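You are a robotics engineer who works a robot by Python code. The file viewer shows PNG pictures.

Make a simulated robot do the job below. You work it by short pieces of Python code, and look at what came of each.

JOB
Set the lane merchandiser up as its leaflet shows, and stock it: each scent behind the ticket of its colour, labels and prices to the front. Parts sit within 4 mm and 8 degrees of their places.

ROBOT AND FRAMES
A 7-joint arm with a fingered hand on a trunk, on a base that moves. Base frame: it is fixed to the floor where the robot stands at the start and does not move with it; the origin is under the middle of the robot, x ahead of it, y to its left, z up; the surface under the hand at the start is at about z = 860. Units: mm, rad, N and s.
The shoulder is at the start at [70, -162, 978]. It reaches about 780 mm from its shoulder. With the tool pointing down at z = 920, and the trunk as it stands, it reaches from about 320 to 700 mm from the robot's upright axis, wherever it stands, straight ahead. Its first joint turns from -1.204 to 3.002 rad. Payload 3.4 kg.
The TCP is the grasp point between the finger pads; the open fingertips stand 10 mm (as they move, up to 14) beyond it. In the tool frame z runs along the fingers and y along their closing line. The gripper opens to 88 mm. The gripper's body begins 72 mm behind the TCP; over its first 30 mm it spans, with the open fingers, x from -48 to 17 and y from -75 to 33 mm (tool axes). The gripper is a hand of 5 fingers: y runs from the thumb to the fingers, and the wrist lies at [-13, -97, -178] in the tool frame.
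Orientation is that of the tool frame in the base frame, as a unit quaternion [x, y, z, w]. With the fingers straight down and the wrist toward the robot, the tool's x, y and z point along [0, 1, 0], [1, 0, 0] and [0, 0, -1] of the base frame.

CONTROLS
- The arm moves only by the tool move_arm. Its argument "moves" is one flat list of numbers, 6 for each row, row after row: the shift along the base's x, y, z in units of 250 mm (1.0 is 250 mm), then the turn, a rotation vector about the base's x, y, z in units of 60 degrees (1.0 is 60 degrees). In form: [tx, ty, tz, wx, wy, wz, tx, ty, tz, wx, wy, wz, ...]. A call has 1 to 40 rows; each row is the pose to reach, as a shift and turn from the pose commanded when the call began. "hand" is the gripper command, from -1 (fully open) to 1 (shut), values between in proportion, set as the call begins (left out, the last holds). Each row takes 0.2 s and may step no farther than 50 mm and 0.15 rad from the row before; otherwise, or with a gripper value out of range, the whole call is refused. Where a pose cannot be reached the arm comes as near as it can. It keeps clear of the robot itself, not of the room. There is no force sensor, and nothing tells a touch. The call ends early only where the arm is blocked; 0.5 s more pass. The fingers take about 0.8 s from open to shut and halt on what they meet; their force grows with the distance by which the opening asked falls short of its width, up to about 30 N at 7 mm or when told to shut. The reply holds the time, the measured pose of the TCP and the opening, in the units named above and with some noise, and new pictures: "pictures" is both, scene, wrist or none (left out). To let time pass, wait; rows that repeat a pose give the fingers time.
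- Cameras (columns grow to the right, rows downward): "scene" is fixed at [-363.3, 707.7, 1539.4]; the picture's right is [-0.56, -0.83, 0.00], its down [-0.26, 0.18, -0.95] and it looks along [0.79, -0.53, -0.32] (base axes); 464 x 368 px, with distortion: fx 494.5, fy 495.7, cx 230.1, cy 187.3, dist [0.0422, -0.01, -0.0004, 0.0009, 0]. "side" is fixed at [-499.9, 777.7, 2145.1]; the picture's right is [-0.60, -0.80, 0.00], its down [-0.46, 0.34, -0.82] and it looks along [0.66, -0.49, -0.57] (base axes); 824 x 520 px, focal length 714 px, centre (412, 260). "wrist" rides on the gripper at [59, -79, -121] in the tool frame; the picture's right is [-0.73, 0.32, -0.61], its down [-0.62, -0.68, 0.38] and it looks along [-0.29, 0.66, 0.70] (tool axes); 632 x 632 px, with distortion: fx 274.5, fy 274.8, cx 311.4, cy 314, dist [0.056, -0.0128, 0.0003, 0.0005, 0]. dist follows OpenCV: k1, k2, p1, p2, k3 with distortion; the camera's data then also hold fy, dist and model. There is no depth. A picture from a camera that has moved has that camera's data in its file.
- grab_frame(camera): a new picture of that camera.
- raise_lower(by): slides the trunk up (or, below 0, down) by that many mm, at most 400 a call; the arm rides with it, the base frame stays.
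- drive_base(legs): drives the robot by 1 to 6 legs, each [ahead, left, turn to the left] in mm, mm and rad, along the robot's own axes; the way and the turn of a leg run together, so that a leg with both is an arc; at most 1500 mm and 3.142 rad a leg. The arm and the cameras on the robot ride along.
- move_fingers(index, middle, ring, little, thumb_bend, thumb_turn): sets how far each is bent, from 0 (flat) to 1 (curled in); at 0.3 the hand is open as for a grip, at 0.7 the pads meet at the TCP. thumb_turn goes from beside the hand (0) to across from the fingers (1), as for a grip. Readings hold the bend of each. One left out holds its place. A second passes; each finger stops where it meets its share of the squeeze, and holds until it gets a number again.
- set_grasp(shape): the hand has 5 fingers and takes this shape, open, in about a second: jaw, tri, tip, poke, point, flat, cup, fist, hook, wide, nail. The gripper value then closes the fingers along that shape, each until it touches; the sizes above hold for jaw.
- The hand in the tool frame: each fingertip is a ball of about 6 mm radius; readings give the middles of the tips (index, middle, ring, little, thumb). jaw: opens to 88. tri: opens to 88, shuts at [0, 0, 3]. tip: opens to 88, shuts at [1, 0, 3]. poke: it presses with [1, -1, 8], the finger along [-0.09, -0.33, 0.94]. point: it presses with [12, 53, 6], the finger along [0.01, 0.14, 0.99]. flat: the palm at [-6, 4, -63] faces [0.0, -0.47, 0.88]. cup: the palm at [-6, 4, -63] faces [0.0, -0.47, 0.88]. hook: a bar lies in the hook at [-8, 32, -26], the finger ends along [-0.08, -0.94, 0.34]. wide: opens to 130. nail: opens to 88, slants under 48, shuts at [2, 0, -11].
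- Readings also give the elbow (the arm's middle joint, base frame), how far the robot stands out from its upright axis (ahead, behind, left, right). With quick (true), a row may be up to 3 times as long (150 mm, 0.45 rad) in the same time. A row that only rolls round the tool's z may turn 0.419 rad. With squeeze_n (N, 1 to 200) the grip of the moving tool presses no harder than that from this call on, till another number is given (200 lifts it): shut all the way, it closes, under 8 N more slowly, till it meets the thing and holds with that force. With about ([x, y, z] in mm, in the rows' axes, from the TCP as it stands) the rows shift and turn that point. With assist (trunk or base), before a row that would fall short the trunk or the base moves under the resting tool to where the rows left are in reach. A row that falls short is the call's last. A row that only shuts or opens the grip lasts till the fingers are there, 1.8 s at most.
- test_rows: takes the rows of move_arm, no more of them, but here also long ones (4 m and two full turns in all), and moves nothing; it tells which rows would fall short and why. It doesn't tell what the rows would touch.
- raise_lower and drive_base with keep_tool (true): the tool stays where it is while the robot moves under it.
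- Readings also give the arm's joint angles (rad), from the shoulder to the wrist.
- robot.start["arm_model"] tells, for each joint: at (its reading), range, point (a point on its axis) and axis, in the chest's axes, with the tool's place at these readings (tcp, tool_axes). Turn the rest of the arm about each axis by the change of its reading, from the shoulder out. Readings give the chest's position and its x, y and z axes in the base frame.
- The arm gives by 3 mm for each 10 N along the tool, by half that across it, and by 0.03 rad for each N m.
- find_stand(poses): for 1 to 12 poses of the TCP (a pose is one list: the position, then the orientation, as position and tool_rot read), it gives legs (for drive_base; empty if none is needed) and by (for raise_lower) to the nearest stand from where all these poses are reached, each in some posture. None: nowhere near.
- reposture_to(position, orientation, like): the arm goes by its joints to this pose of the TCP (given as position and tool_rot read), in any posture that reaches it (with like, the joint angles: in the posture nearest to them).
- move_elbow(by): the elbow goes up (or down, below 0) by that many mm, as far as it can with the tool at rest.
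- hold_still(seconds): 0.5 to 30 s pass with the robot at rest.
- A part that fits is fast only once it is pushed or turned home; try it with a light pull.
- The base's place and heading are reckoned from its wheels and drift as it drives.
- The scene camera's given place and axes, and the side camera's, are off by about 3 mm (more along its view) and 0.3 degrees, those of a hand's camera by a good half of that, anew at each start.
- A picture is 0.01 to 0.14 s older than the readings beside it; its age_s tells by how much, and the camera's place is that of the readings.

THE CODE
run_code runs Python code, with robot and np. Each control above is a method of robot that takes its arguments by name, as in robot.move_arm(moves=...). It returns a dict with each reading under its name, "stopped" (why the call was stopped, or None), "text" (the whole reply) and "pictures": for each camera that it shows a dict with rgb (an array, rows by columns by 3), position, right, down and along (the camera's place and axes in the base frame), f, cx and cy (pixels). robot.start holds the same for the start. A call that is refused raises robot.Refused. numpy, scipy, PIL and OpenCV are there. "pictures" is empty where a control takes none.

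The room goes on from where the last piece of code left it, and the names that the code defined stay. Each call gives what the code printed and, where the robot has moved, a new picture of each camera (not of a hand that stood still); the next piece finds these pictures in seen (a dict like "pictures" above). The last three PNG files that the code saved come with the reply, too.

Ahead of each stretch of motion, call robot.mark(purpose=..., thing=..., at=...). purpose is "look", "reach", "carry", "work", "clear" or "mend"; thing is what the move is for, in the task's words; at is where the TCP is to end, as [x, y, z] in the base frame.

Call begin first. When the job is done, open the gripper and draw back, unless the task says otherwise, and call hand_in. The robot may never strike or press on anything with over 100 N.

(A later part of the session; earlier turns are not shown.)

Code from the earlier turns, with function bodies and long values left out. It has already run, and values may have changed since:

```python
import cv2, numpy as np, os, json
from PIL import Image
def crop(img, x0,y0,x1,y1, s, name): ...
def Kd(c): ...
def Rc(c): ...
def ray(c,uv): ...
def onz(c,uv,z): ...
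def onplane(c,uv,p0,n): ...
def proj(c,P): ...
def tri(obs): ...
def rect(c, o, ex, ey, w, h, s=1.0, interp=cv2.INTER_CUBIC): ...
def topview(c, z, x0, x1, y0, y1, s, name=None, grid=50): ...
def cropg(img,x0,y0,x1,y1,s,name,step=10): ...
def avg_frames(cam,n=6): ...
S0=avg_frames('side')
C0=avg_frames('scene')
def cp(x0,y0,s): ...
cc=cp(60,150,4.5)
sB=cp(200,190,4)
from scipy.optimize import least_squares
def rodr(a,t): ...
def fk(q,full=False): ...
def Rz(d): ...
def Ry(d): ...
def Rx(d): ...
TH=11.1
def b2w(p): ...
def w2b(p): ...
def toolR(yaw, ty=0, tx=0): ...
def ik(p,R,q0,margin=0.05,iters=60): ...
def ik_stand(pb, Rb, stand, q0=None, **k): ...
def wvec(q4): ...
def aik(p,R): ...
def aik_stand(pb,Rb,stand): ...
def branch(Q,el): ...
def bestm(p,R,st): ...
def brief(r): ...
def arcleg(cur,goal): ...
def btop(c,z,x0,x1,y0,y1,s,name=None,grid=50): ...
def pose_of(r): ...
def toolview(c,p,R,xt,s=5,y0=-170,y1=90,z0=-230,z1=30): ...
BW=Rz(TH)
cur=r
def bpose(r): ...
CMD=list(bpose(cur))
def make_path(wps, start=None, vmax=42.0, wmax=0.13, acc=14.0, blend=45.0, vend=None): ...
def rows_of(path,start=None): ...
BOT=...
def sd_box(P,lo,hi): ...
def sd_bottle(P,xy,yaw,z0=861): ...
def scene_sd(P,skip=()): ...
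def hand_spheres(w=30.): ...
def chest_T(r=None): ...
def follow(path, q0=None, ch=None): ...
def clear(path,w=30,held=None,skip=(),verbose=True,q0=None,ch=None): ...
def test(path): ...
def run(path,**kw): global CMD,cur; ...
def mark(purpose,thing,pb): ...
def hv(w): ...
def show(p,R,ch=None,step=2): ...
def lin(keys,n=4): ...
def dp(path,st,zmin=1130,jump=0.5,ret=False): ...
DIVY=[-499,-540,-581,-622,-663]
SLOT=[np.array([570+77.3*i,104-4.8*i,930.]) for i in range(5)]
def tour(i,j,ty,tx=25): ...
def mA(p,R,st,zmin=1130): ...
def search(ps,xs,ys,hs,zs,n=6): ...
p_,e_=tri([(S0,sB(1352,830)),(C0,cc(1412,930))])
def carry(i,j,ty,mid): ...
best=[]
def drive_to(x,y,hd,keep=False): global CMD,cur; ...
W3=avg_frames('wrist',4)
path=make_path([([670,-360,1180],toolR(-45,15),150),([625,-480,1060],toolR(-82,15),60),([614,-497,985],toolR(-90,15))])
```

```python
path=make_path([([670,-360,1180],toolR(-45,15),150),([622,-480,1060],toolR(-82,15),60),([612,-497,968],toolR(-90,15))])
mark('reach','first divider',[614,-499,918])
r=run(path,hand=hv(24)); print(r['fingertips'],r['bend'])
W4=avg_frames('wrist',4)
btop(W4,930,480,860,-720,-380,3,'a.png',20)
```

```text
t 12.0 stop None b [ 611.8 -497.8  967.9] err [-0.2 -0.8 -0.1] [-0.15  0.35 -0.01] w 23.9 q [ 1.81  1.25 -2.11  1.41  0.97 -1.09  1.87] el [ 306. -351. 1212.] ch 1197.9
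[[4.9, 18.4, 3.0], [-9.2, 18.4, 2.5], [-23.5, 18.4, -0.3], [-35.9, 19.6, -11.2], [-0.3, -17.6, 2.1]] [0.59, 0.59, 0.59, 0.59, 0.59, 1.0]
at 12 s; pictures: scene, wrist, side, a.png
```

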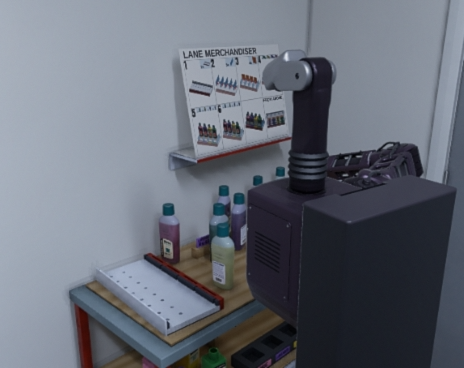

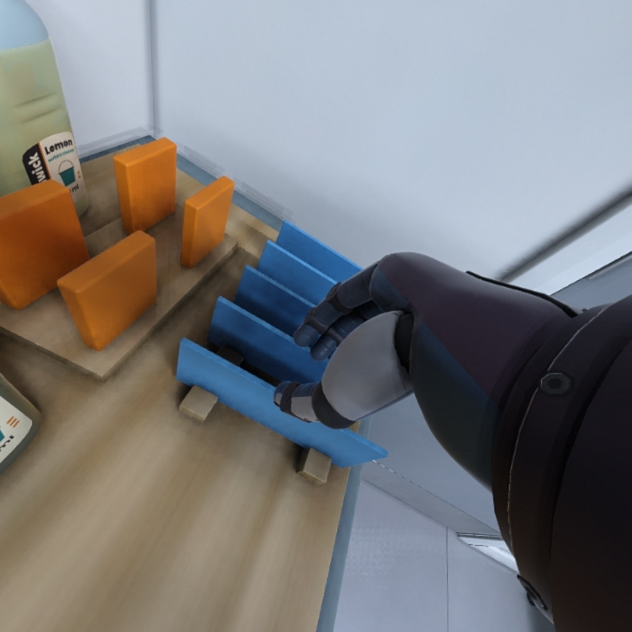

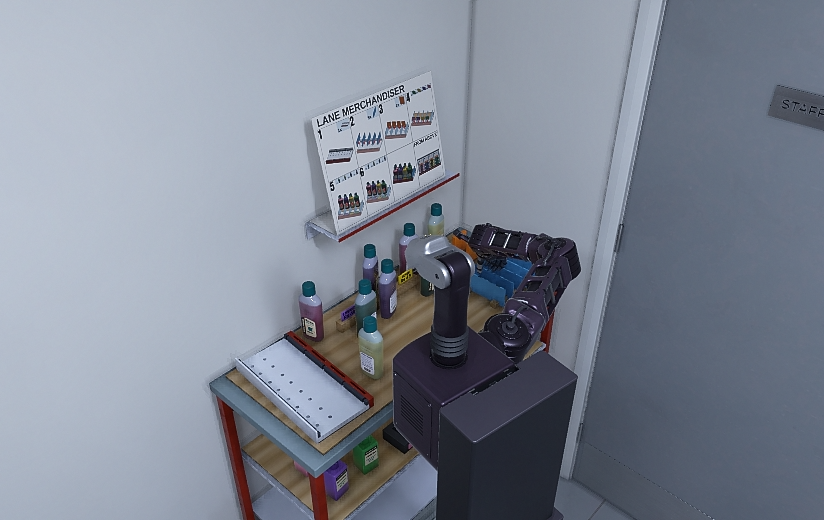

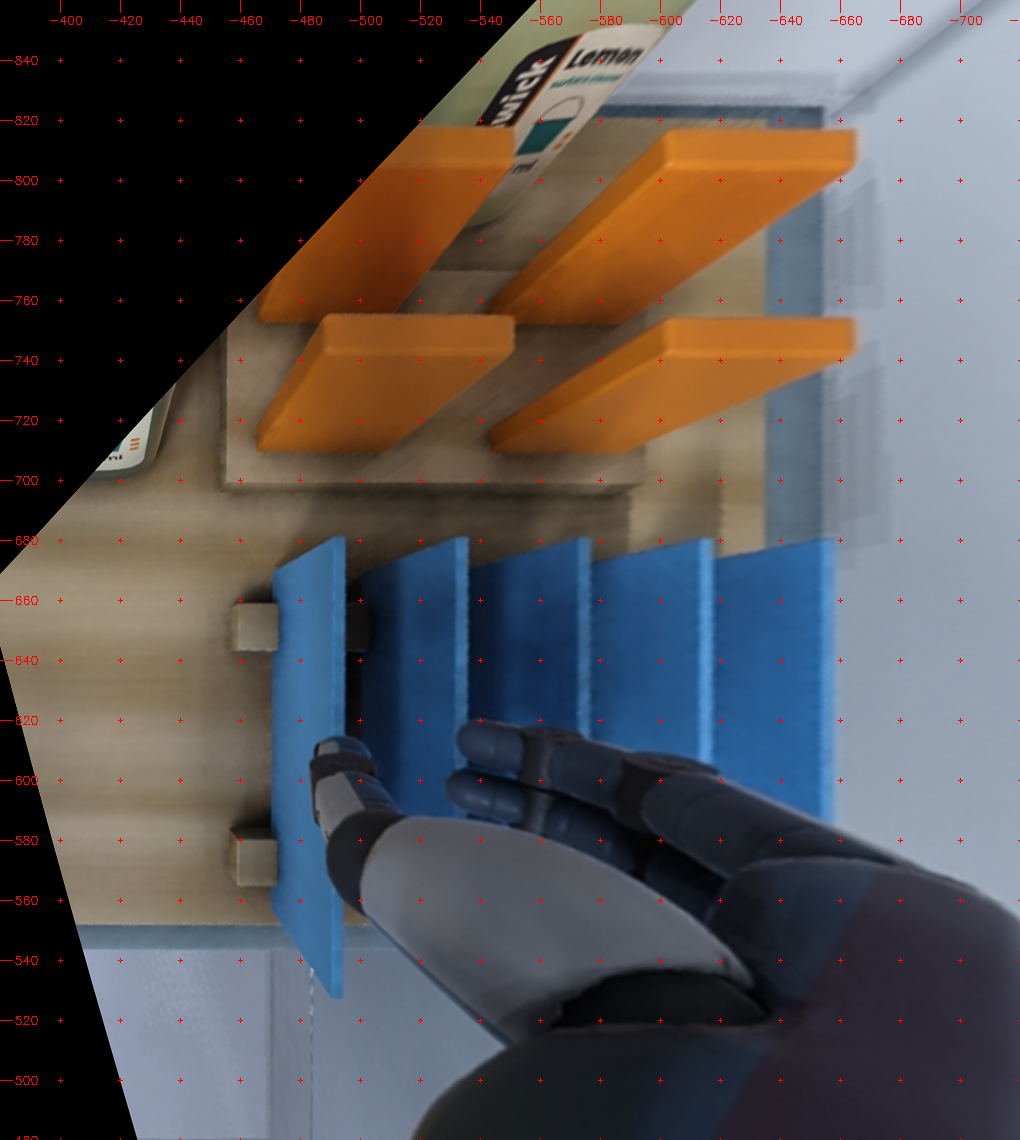

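```python
cropg(W4['rgb'],160,200,400,490,5,'a.png',20)
cropg(W3['rgb'],250,420,380,610,7,'b.png',10)
```

```text
at 12 s; pictures: a.png, b.png
```

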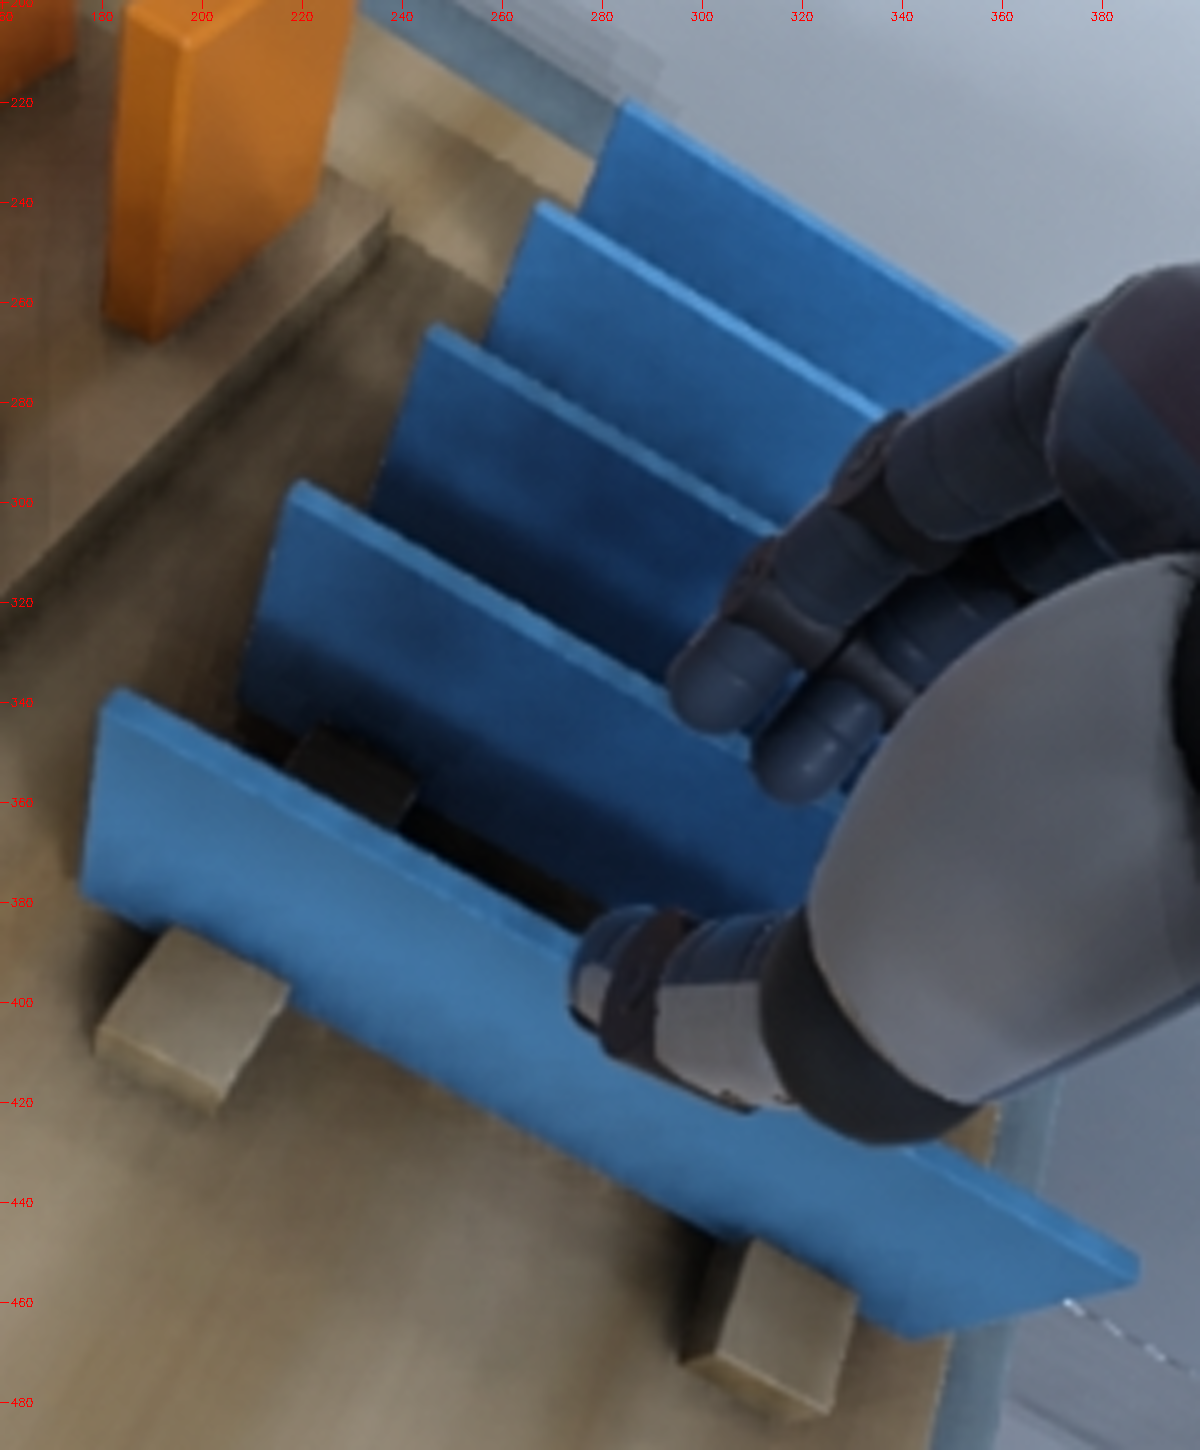

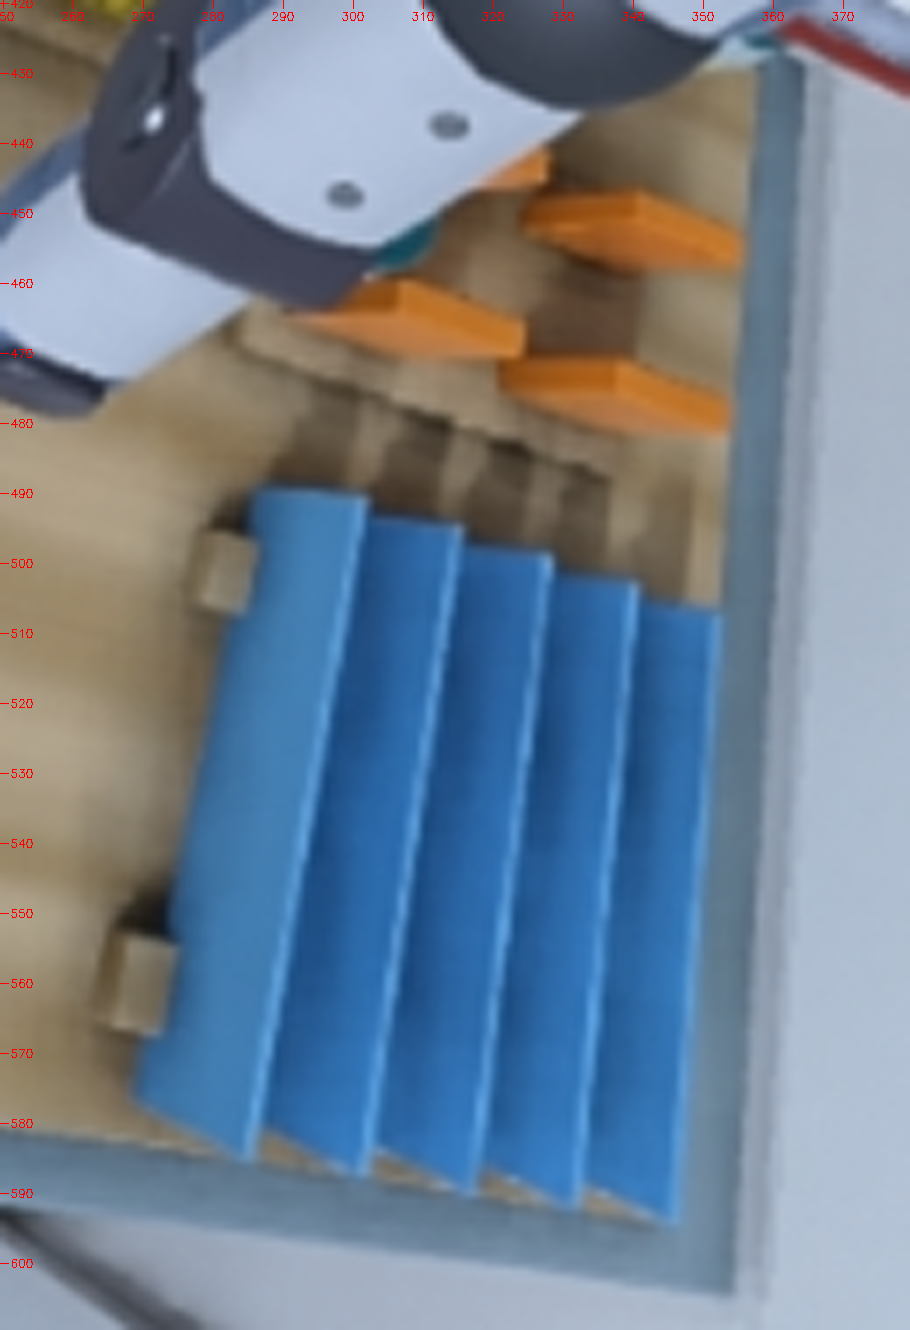

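```python
a=cp(160,200,5); b=cp(250,420,7)
def trib(obs):
    p,e=tri(obs); return w2b(p).round(1),e
print('top far L',trib([(W4,a(103,702)),(W3,b(359,493))]))
print('top far R',trib([(W4,a(121,686)),(W3,b(370,495))]))
print('bot far',trib([(W4,a(80,890)),(W3,b(252,486))]))
print('top near L',trib([(W4,a(1138,1284)),(W3,b(242,1160))]))
print('top near R',trib([(W4,a(1141,1259)),(W3,b(254,1163))]))
print('bot near',trib([(W4,a(912,1340)),(W3,b(133,1100))]))
for u,v in (((302,478),(465,523)),((437,322),(555,552)),((543,200),(640,582)),((628,98),(722,611))): print(trib([(W4,a(*u)),(W3,b(*v))]))
from scipy.ndimage import map_coordinates
def bcam(c):
    d=dict(c); d['position']=BW.T@c['position']
    for k in('right','down','along'): d[k]=BW.T@np.array(c[k])
    return d
def edge_meas(c,segs,rng=4.,step=2.5,mask=None,minmag=3.):
    # segs: list of (A,B) 3D; returns (seg index, fraction, target pixel, normal, weight)
    img=c.get('_f')
    if img is None: img=c['_f']=cv2.GaussianBlur(c['rgb'].astype(np.float32),(0,0),0.6)
    out=[]; offs=np.arange(-rng-0.5,rng+0.51,0.25)
    for k,sg in enumerate(segs):
        A,B=np.array(sg[0],float),np.array(sg[1],float)
        ua,ub=proj(c,A),proj(c,B)
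        if ua[0]<-5000 or ub[0]<-5000: continue
        n=int(np.clip(np.linalg.norm(ub-ua)/step,2,60))
        fr=(np.arange(n)+0.5)/n; P=A+(B-A)*fr[:,None]; U=proj(c,P); T=proj(c,P+(B-A)*1e-3)-U; T/=np.linalg.norm(T,axis=1)[:,None]; N=np.c_[-T[:,1],T[:,0]]
        for f,u,t,nn in zip(fr,U,T,N):
            if not(3<u[0]<img.shape[1]-4 and 3<u[1]<img.shape[0]-4): continue
            if mask is not None and mask[int(u[1]+.5),int(u[0]+.5)]: continue
            G=u+offs[:,None,None]*nn+np.array([-1,0,1.])[None,:,None]*t
            prof=np.stack([map_coordinates(img[...,ch],[G[...,1],G[...,0]],order=1,mode='nearest').mean(1) for ch in range(3)],1)
            g=prof[4:]-prof[:-4]
            if len(sg)>2 and sg[2] is not None: g=np.abs(g@np.array(sg[2],float))
            else: g=np.linalg.norm(g,axis=1)
            oo=offs[2:-2]; i=np.argmax(g*np.exp(-0.5*(oo/rng)**2))
            while 0<i<len(g)-1 and max(g[i-1],g[i+1])>g[i]: i+=1 if g[i+1]>g[i-1] else -1
            if g[i]<minmag or i in(0,len(g)-1): continue
            lo,hi=max(0,i-4),min(len(g),i+5); w=np.maximum(g[lo:hi]-0.6*g[i],0); o=(w*oo[lo:hi]).sum()/w.sum()
            out.append((k,f,u+o*nn,nn,min(1,g[i]/12)))
    return out
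def edge_fit(model,x0,cams,masks=None,rngs=(5,3,2,1.5),prior=None,verbose=True):
    # model(x,ci)-> list of segments for camera ci
    x=np.array(x0,float)
    for rng in rngs:
        M=[edge_meas(c,model(x,ci),rng,mask=None if masks is None else masks[ci]) for ci,c in enumerate(cams)]
        D=[(np.array([m[0] for m in mm],int),np.array([m[1] for m in mm]),np.array([m[2] for m in mm]),np.array([m[3] for m in mm]),np.array([m[4] for m in mm])) for mm in M]
        def res(x):
            o=[]
            for ci,(c,(k,f,u,n,w)) in enumerate(zip(cams,D)):
                if not len(k): continue
                S=np.array([[s[0],s[1]] for s in model(x,ci)],float); P=S[k,0]+(S[k,1]-S[k,0])*f[:,None]
                o.append(((proj(c,P)-u)*n).sum(1)*w)
            if prior is not None: o.append((x-np.array(x0))/np.array(prior)*0.5)
            return np.concatenate(o)
        s=least_squares(res,x,loss='cauchy',f_scale=max(0.3,rng/5)); x=s.x
    e=res(x); sd=np.sqrt(np.diag(np.linalg.pinv(s.jac.T@s.jac)))*0.3
    if verbose: print('fit',x.round(2),'sd',sd.round(2),'n',len(e),'med',np.median(np.abs(e)).round(2))
    return x
def draw(c,segs,box,s,name=None,col=(255,255,0),pts=(),im=None):
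    x0,y0,x1,y1=box
    if im is None: im=cv2.resize(c['rgb'][y0:y1,x0:x1],None,fx=s,fy=s,interpolation=cv2.INTER_CUBIC).copy()
    for sg in segs:
        U=proj(c,np.linspace(np.array(sg[0],float),np.array(sg[1],float),12))
        if U.min()<-5000: continue
        cv2.polylines(im,[np.int32(((U-[x0,y0]+0.5)*s-0.5)*16)],False,col,1,cv2.LINE_AA,4)
    for p in pts:
        U=(proj(c,p)-[x0,y0]+0.5)*s-0.5; cv2.drawMarker(im,(int(round(U[0])),int(round(U[1]))),(255,0,0),cv2.MARKER_CROSS,9,1)
    if name: Image.fromarray(im).save(name)
    return im
```

```text
top far L (array([ 680.7, -491.3,  930.3]), [[0.5, 1.3], [0.3, -0.3]])
top far R (array([ 680.3, -493.6,  932.7]), [[0.1, 0.3], [0.1, -0.1]])
bot far (array([ 680.4, -491.5,  866. ]), [[1.0, 1.3], [0.3, -0.5]])
top near L (array([ 527.8, -490.3,  931. ]), [[0.1, -0.1], [-0.0, -0.0]])
top near R (array([ 527.7, -493.7,  931.4]), [[0.5, -0.5], [-0.2, -0.2]])
bot near (array([ 528.3, -489.9,  870.9]), [[0.6, -0.3], [-0.2, -0.3]])
(array([ 680.9, -535.9,  930.1]), [[-0.0, 0.2], [0.1, -0.0]])
(array([ 680.4, -575. ,  931.6]), [[-0.2, 0.1], [0.1, 0.1]])
(array([ 679.5, -612.6,  933.8]), [[-0.1, 0.0], [0.0, 0.0]])
(array([ 679. , -651.1,  934.9]), [[0.3, 0.1], [-0.0, -0.2]])
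at 12 s; pictures: none, as the robot has not moved
```

```python
def polymask(polys):
    m=np.zeros((632,632),np.uint8)
    for p in polys: cv2.fillPoly(m,[np.int32(p)],1)
    return m>0
HM=polymask([[(270,385),(285,376),(316,376),(322,364),(305,362),(289,338),(300,318),(335,278),(385,250),(420,248),(632,290),(632,632),(520,632),(490,490),(412,398),(360,426),(335,433),(305,426),(272,408)]])
def plate(x,L,H,t):
    # x: top centre xyz, yaw of length axis, lean about it, pitch; returns corner function
    R=Rz(x[3])@Rx(x[4])@Ry(x[5]); o=np.array(x[:3])
    return lambda a,b,c: o+R@np.array([a*L/2,b*t/2,-c*H])
def m_div(x,ci):
    f=plate(x,*x[6:9])
    return [(f(-1,-1,0),f(1,-1,0)),(f(-1,1,0),f(1,1,0)),(f(-1,1,0.03),f(-1,1,.97)),(f(1,1,0.03),f(1,1,.97)),(f(-1,1,1),f(-.8,1,1)),(f(-.4,1,1),f(.4,1,1)),(f(.8,1,1),f(1,1,1))]
B3,B4=bcam(W3),bcam(W4)
x=edge_fit(m_div,[604.3,-492.5,931,0,0,0,152.7,63,4],[B4,B3],[HM,None],rngs=(2.5,2,1.5))
draw(B4,m_div(x,0),(160,320,400,480),6,'a.png'); draw(B3,m_div(x,1),(250,470,380,610),7,'b.png')
```

```text
fit [ 604.84 -491.36  932.65   -0.26    0.2    -0.04  150.85   60.85    4.1 ] sd [0.2  0.21 0.46 0.08 0.17 0.17 0.4  0.49 0.09] n 227 med 0.09
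at 12 s; pictures: a.png, b.png
```

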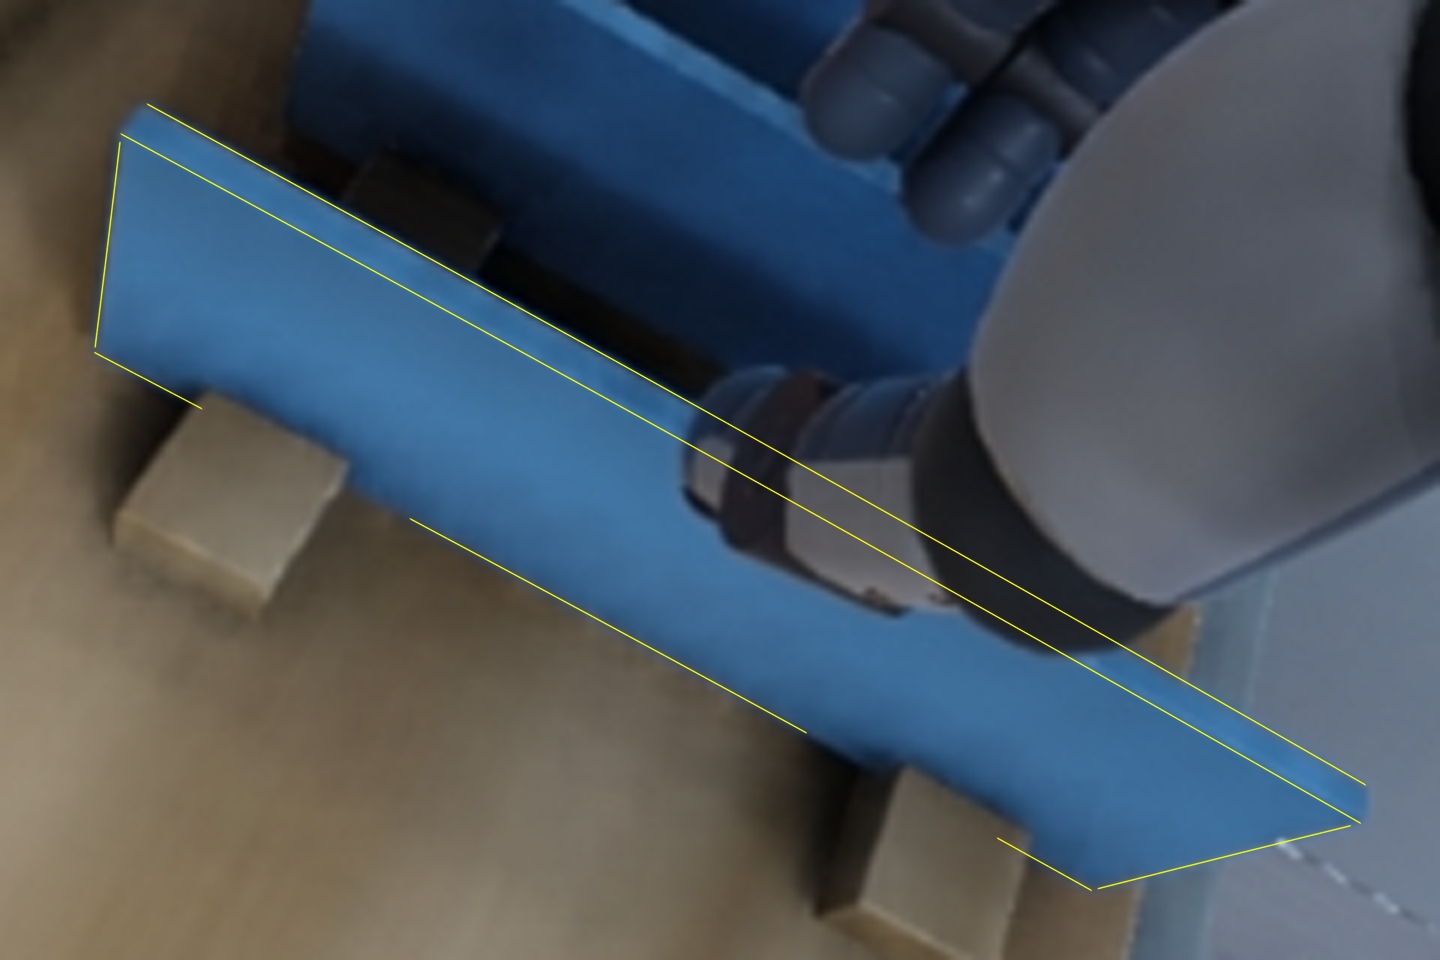

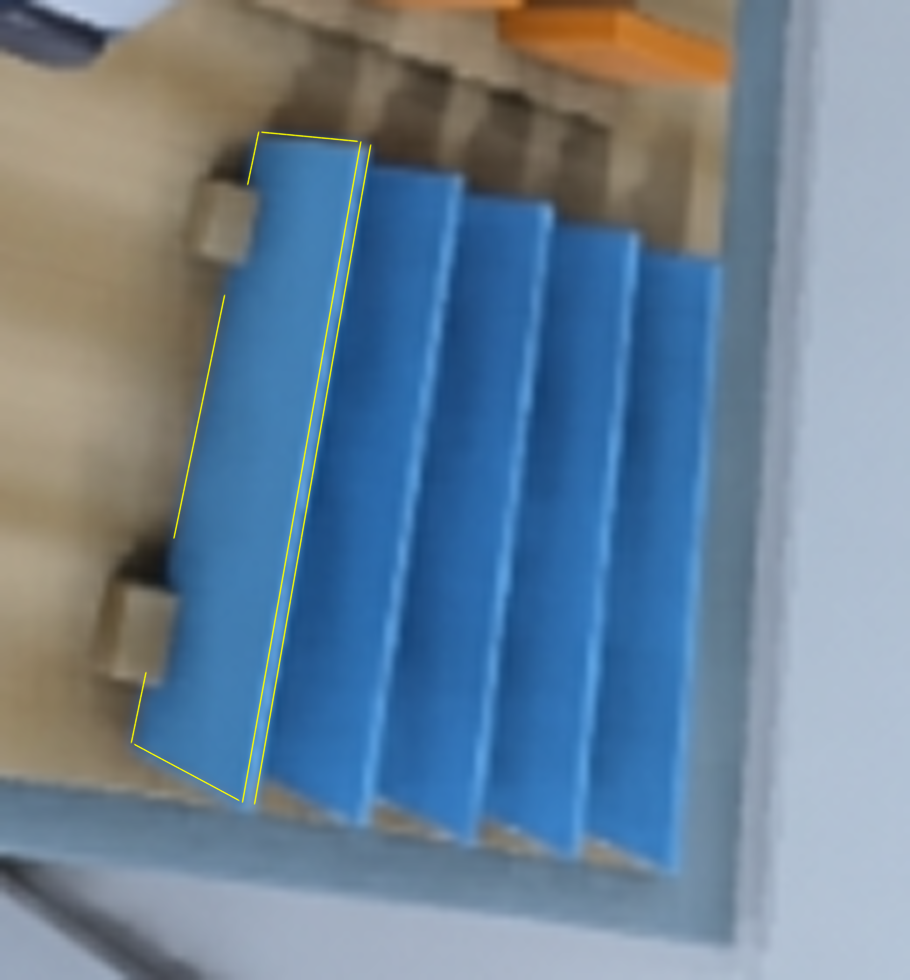

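```python
RP=toolR(-90.2,15)
path=make_path([([605,-491.7,945],RP,12),([605,-491.7,916],RP)],acc=10)
run(path)
def grip(h=1.0,n=1,**kw):
    r=run([(CMD[0],CMD[1])]*n,hand=h,**kw); print('  tips',r['fingertips'],r['bend']); return r
r=grip(1.0)
W5=avg_frames('wrist',3); B5=bcam(W5)
DL,DH,DT=151.,61.,4.
def m_div6(x,ci): return m_div(np.r_[x,DL,DH,DT],ci)
x5=edge_fit(m_div6,[604.8,-491.4,932.6,-0.2,0,0],[B5],[HM],rngs=(6,4,2,1.5))
draw(B5,m_div6(x5,0),(100,220,520,560),3.5,'a.png')
```

```text
t 13.5 stop None b [ 603.9 -492.4  916.6] err [-1.1 -0.7  0.6] [-0.15  0.35  0.19] w 23.8 q [ 1.68  1.24 -2.13  1.4   0.91 -1.    2.  ] el [ 309. -353. 1197.] ch 1197.9
t 15.1 stop None b [ 603.3 -492.7  916.6] err [-1.7 -1.   0.6] [-0.07  0.46  0.55] w 0.2 q [ 1.68  1.24 -2.13  1.4   0.91 -0.99  1.99] el [ 311. -351. 1196.] ch 1197.9
  tips [[5.0, 4.0, 3.2], [-9.4, 4.3, 2.2], [-23.3, 3.7, 0.3], [-35.9, 3.2, -8.8], [0.5, -6.7, 1.2]] [0.71, 0.71, 0.71, 0.71, 0.69, 1.0]
fit [ 605.18 -493.93  934.     -0.78    0.24   -0.17] sd [0.13 0.06 0.11 0.08 0.06 0.11] n 135 med 0.11
at 15 s; pictures: scene, wrist, side, a.png
```

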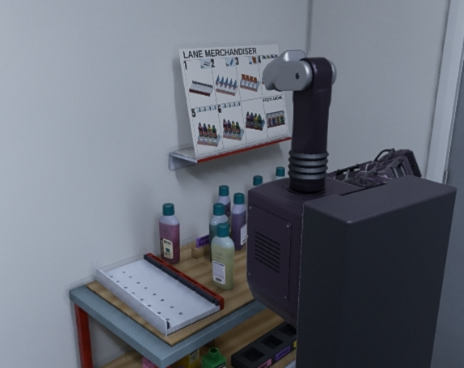

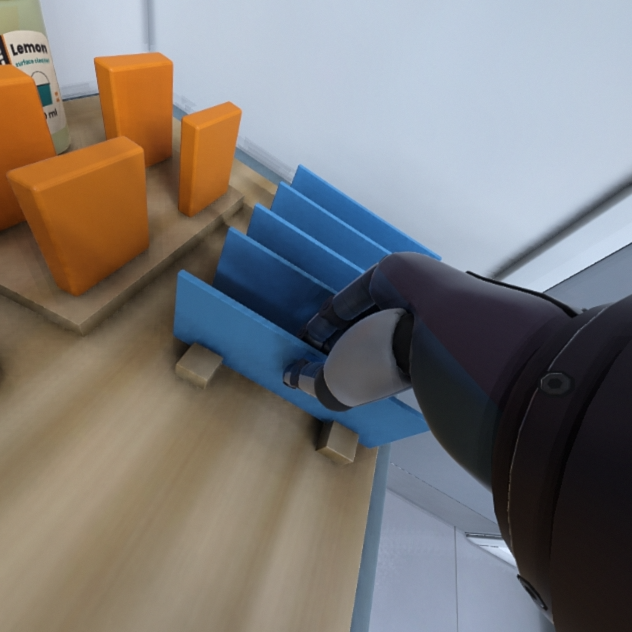

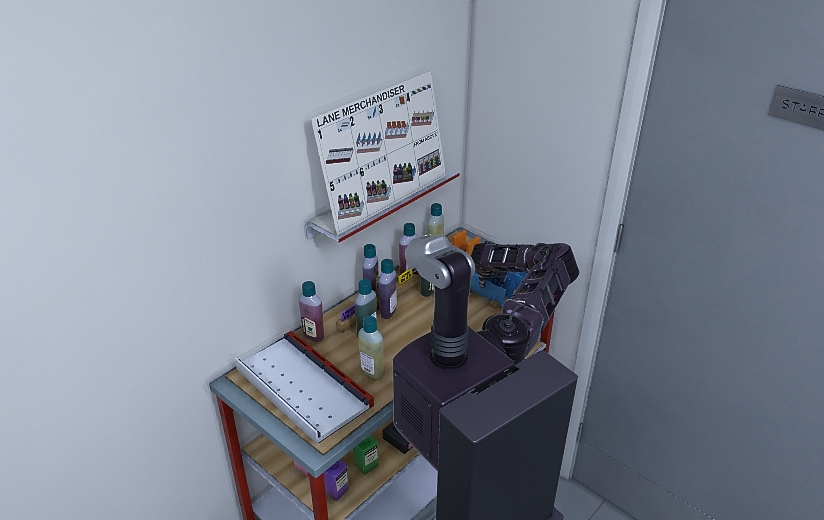

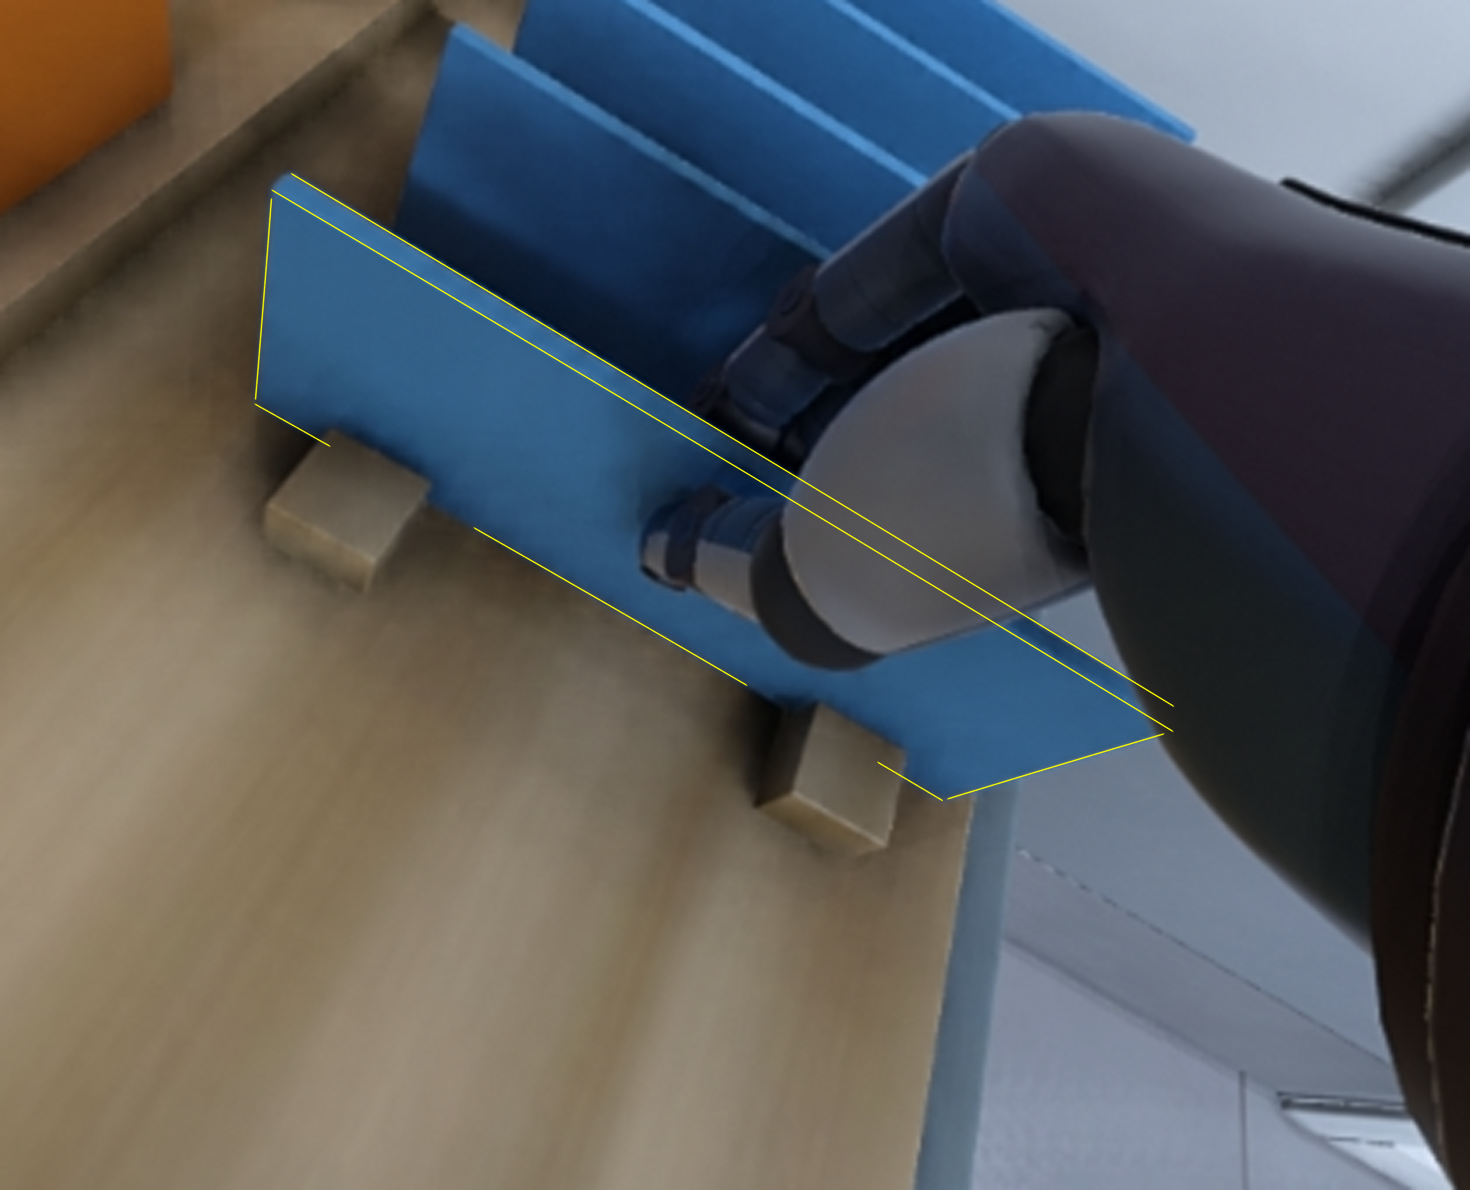

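```python
btop(W3,885,500,940,-460,240,2.2,'a.png',20)
```

```text
at 15 s; pictures: a.png
```

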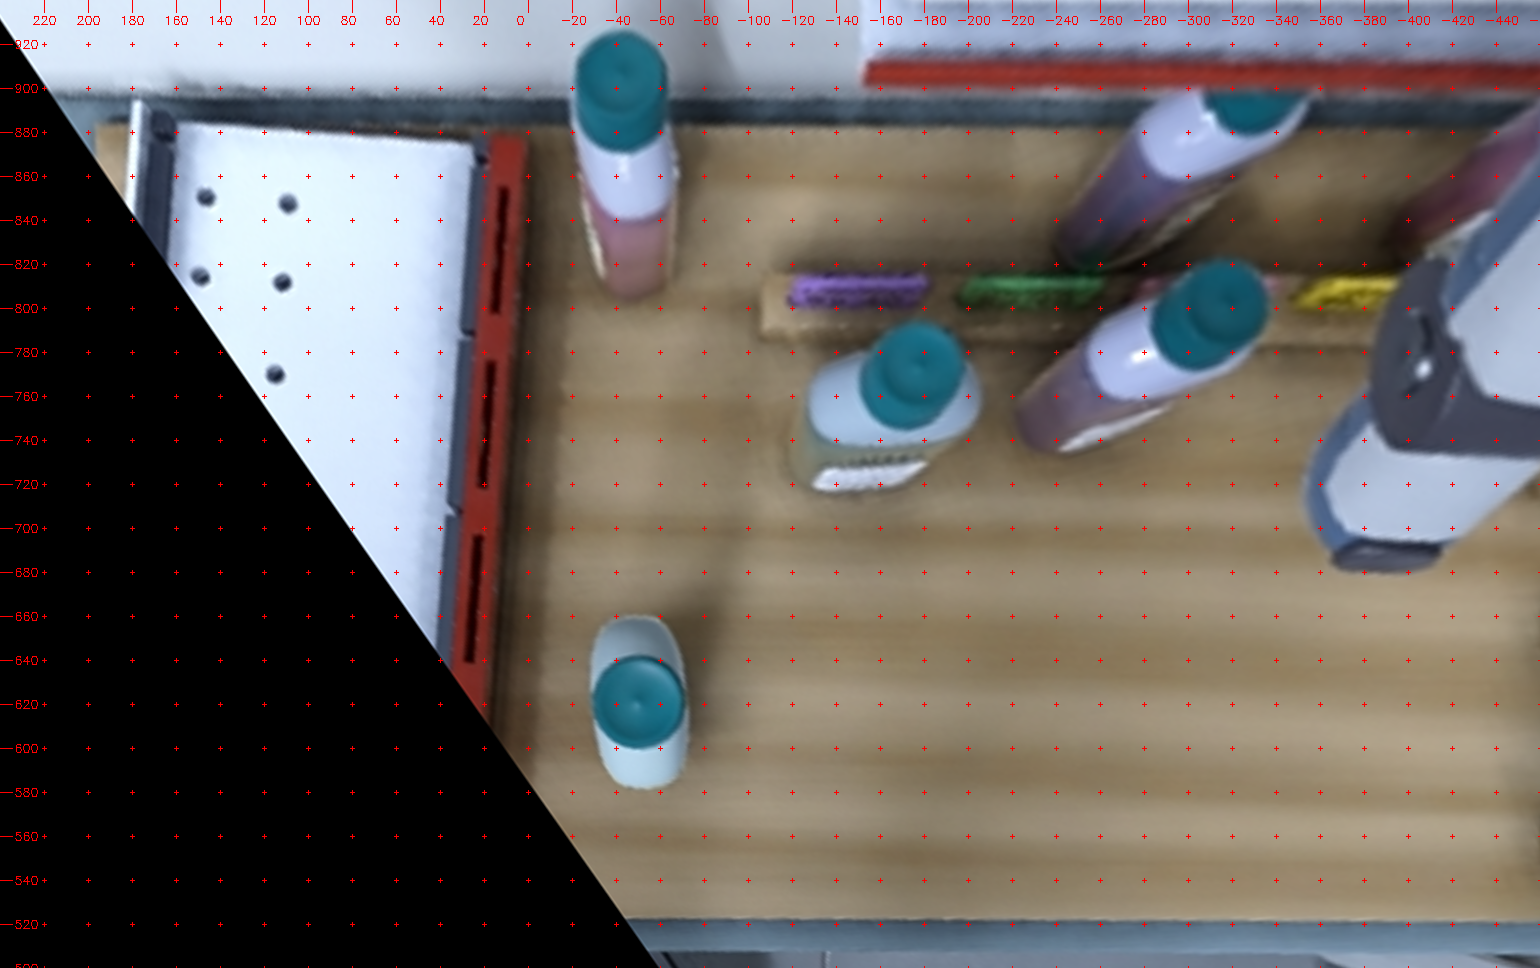

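```python
def held_box(R,p,lo,hi,n=(7,1,3),rad=2):
    # box given in the bench frame axes at the current pose -> spheres in the tool frame
    g=np.stack(np.meshgrid(*[np.linspace(a,b,k) for a,b,k in zip(lo,hi,n)]),-1).reshape(-1,3)
    return np.c_[(g-p)@R,np.full(len(g),rad)]
HD=held_box(CMD[1],CMD[0],[529,-491.7,871],[681,-491.7,932],(12,1,3))
for k in BOT: BOT[k]=[BOT[k][0]-2,BOT[k][1]+4]
RS=toolR(-4.3,15)
path=make_path([([605,-491.7,985],RP,35),([640,-420,1100],toolR(-62,15),80),([695,-230,1130],toolR(-25,15),100),([711,60,1130],toolR(-4.3,15),70),([711,102,985],RS)],acc=12)
clear(path,4,HD,skip=('top',)); test(path)
```

```text
rows 24 clear: held-green2 19@5, held-purp1 31@9, held-green1 34@11, hand-ledge 54@14, held-ledge 59@12, hand-leaf 68@14
  min margin 0.22, max dq 0.15 q end [ 1.86  0.28 -2.09  1.87  0.93 -0.87  1.92] elbow [ 519. -165. 1271.]
  test: every row is in reach
at 15 s; pictures: scene, wrist, side
```

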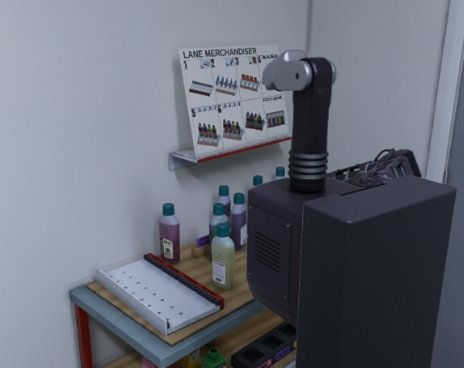

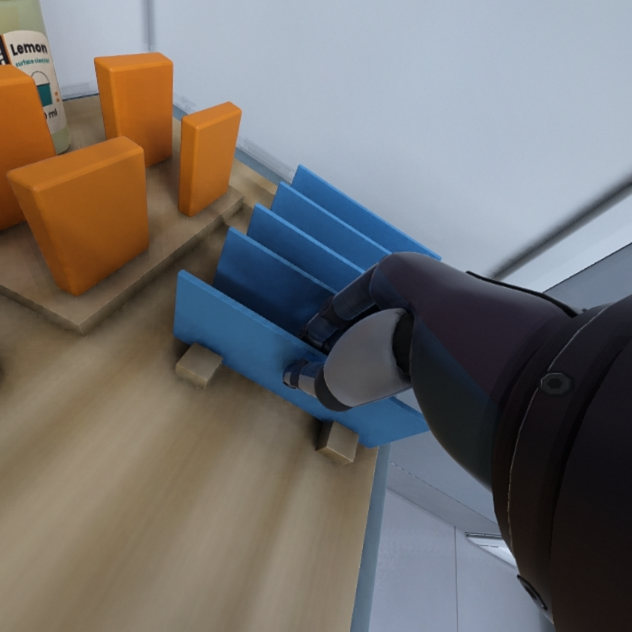

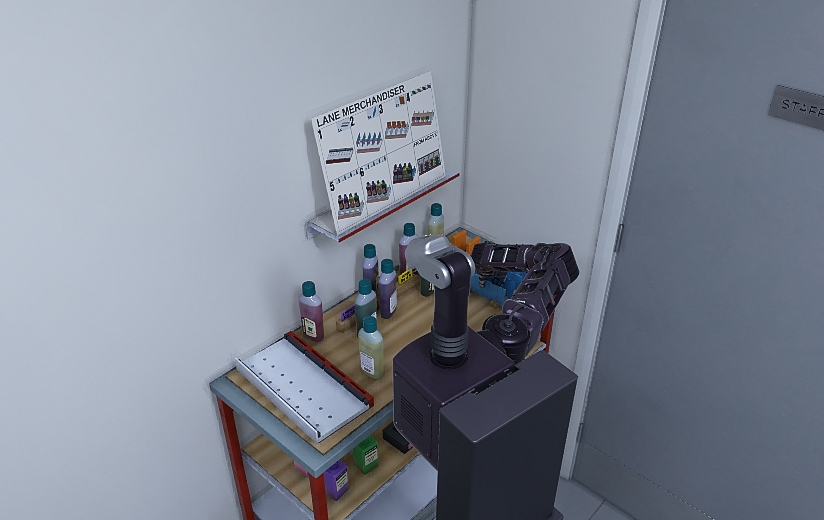

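```python
mark('carry','first divider',[711,102,925])
run(make_path([([605,-491.7,985],RP)],acc=12))
W6=avg_frames('wrist',3); B6=bcam(W6)
def m_held(x,ci):
    f=plate(x,DL,DH,DT)
    return [(f(-1,-1,0),f(1,-1,0)),(f(-1,1,0),f(1,1,0)),(f(-1,1,0.03),f(-1,1,.97)),(f(1,1,0.03),f(1,1,.97)),(f(-1,1,1),f(1,1,1))]
HMC=polymask([[(279,378),(286,360),(305,357),(298,335),(318,308),(340,283),(385,250),(420,248),(632,290),(632,632),(520,632),(490,490),(430,435),(411,395),(360,410),(335,416),(316,402),(283,392)]])
x6=edge_fit(m_held,x5+[0,0,69,0,0,0],[B6],[HMC],rngs=(8,4,2,1.5))
draw(B6,m_held(x6,0),(100,220,520,560),3.5,'a.png'); print(cur['fingertips'])
```

```text
t 16.5 stop None b [ 603.4 -492.6  986.6] err [-1.6 -0.9  1.6] [-0.13  0.23 -0.04] w 0.2 q [ 1.82  1.3  -2.04  1.47  0.96 -1.18  1.85] el [ 289. -353. 1211.] ch 1197.9
fit [ 683.93 -530.6   954.85  -37.15    0.75   38.08] sd [0.44 1.46 2.3  0.21 0.62 0.68] n 47 med 0.16
[[4.2, 6.2, 4.4], [-9.5, 3.6, 3.5], [-22.6, 0.5, -0.7], [-34.6, -0.6, -10.8], [3.2, -4.7, 1.3]]
at 17 s; pictures: scene, wrist, side, a.png
```

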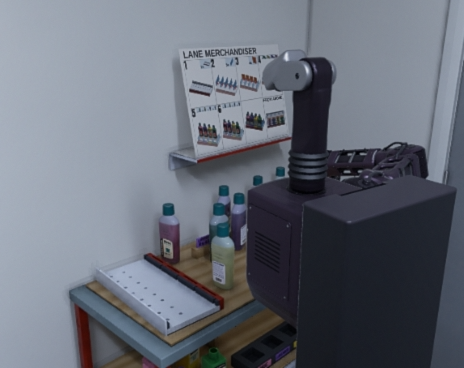

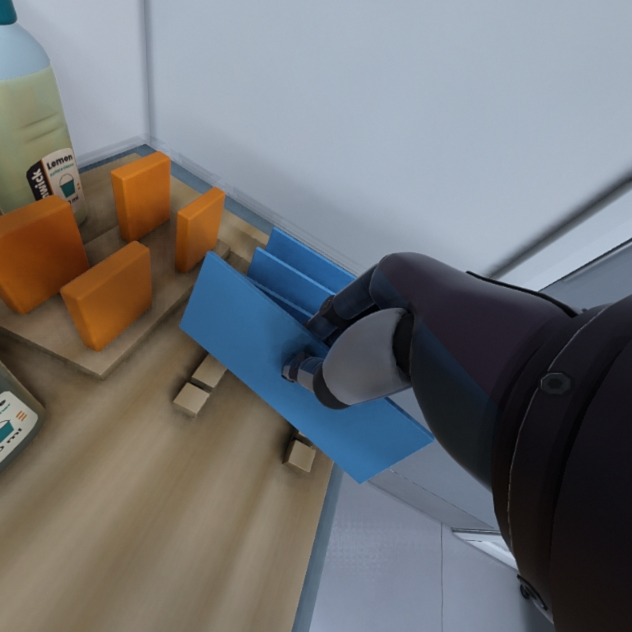

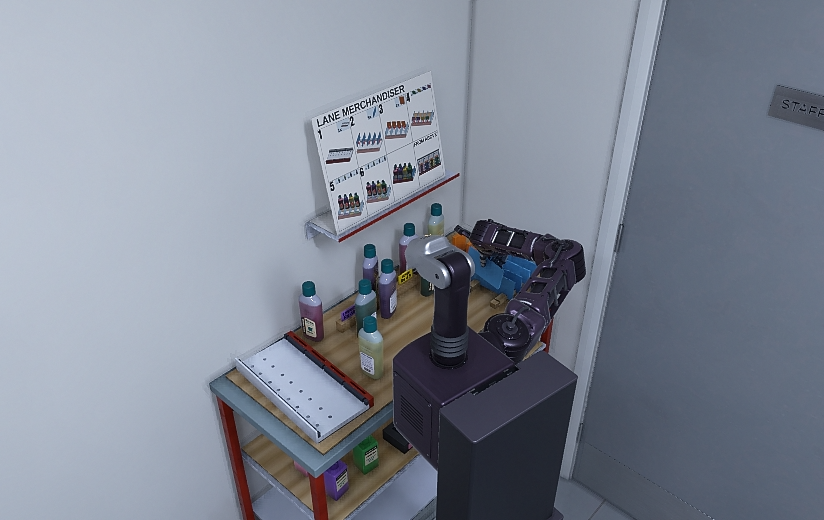

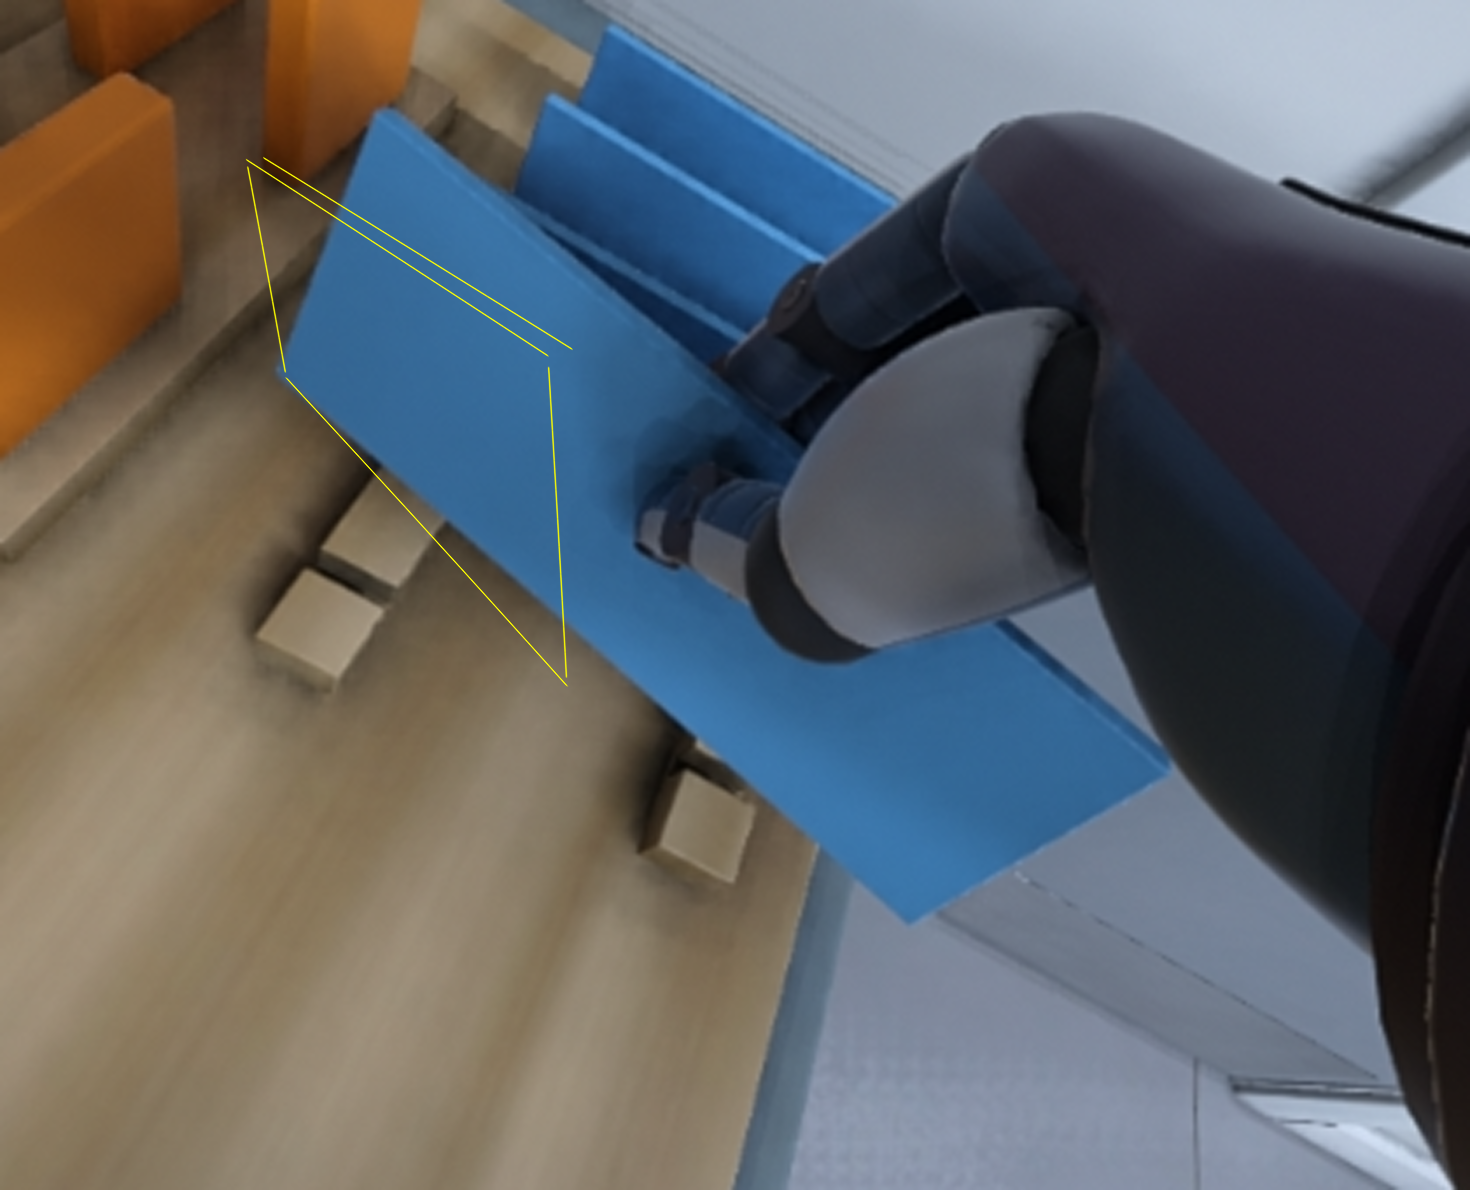

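```python
a=cp(100,220,3.5)
def pt_fit(c,model_pts,uvs,x0):
    s=least_squares(lambda x:(proj(c,np.array(model_pts(x)))-np.array(uvs)).ravel(),x0); return s.x
def div_corners(x):
    f=plate(x,DL,DH,DT); return [f(1,1,0),f(1,1,1),f(-1,1,1),f(-1,1,0)]
x6=pt_fit(B6,div_corners,[a(376,115),a(276,374),a(909,924),a(1170,772)],x5+[0,0,69,0,0,0]); print(x6)
x6=edge_fit(m_held,x6,[B6],[HMC],rngs=(3,2,1.5))
draw(B6,m_held(x6,0),(100,220,520,560),3.5,'a.png')
def pR(x): return np.array(x[:3]),Rz(x[3])@Rx(x[4])@Ry(x[5])
pp,RR=pR(x6); pt,Rt=bpose(cur)
n=Rt.T@RR[:,1]; o=Rt.T@(pp-pt)
print('normal in tool',n,'tips dist',[(round(float((np.array(t)-o)@n),1)) for t in cur['fingertips']])
print('tips in plate',[(RR.T@(pt+Rt@t-pp)).round(1).tolist() for t in cur['fingertips']])
```

```text
[ 604.96 -500.13 1004.48  -13.63   15.76    1.42]
fit [ 605.2  -500.08 1004.68  -13.87   15.93    1.48] sd [0.14 0.06 0.07 0.11 0.07 0.14] n 184 med 0.12
normal in tool [ 0.29 -0.93 -0.21] tips dist [-3.9, -5.2, -5.3, -5.6, 6.7]
tips in plate [[3.4, -3.9, -20.9], [-10.2, -5.2, -23.6], [-24.3, -5.3, -23.2], [-38.5, -5.6, -16.5], [-0.8, 6.7, -21.2]]
at 17 s; pictures: a.png
```

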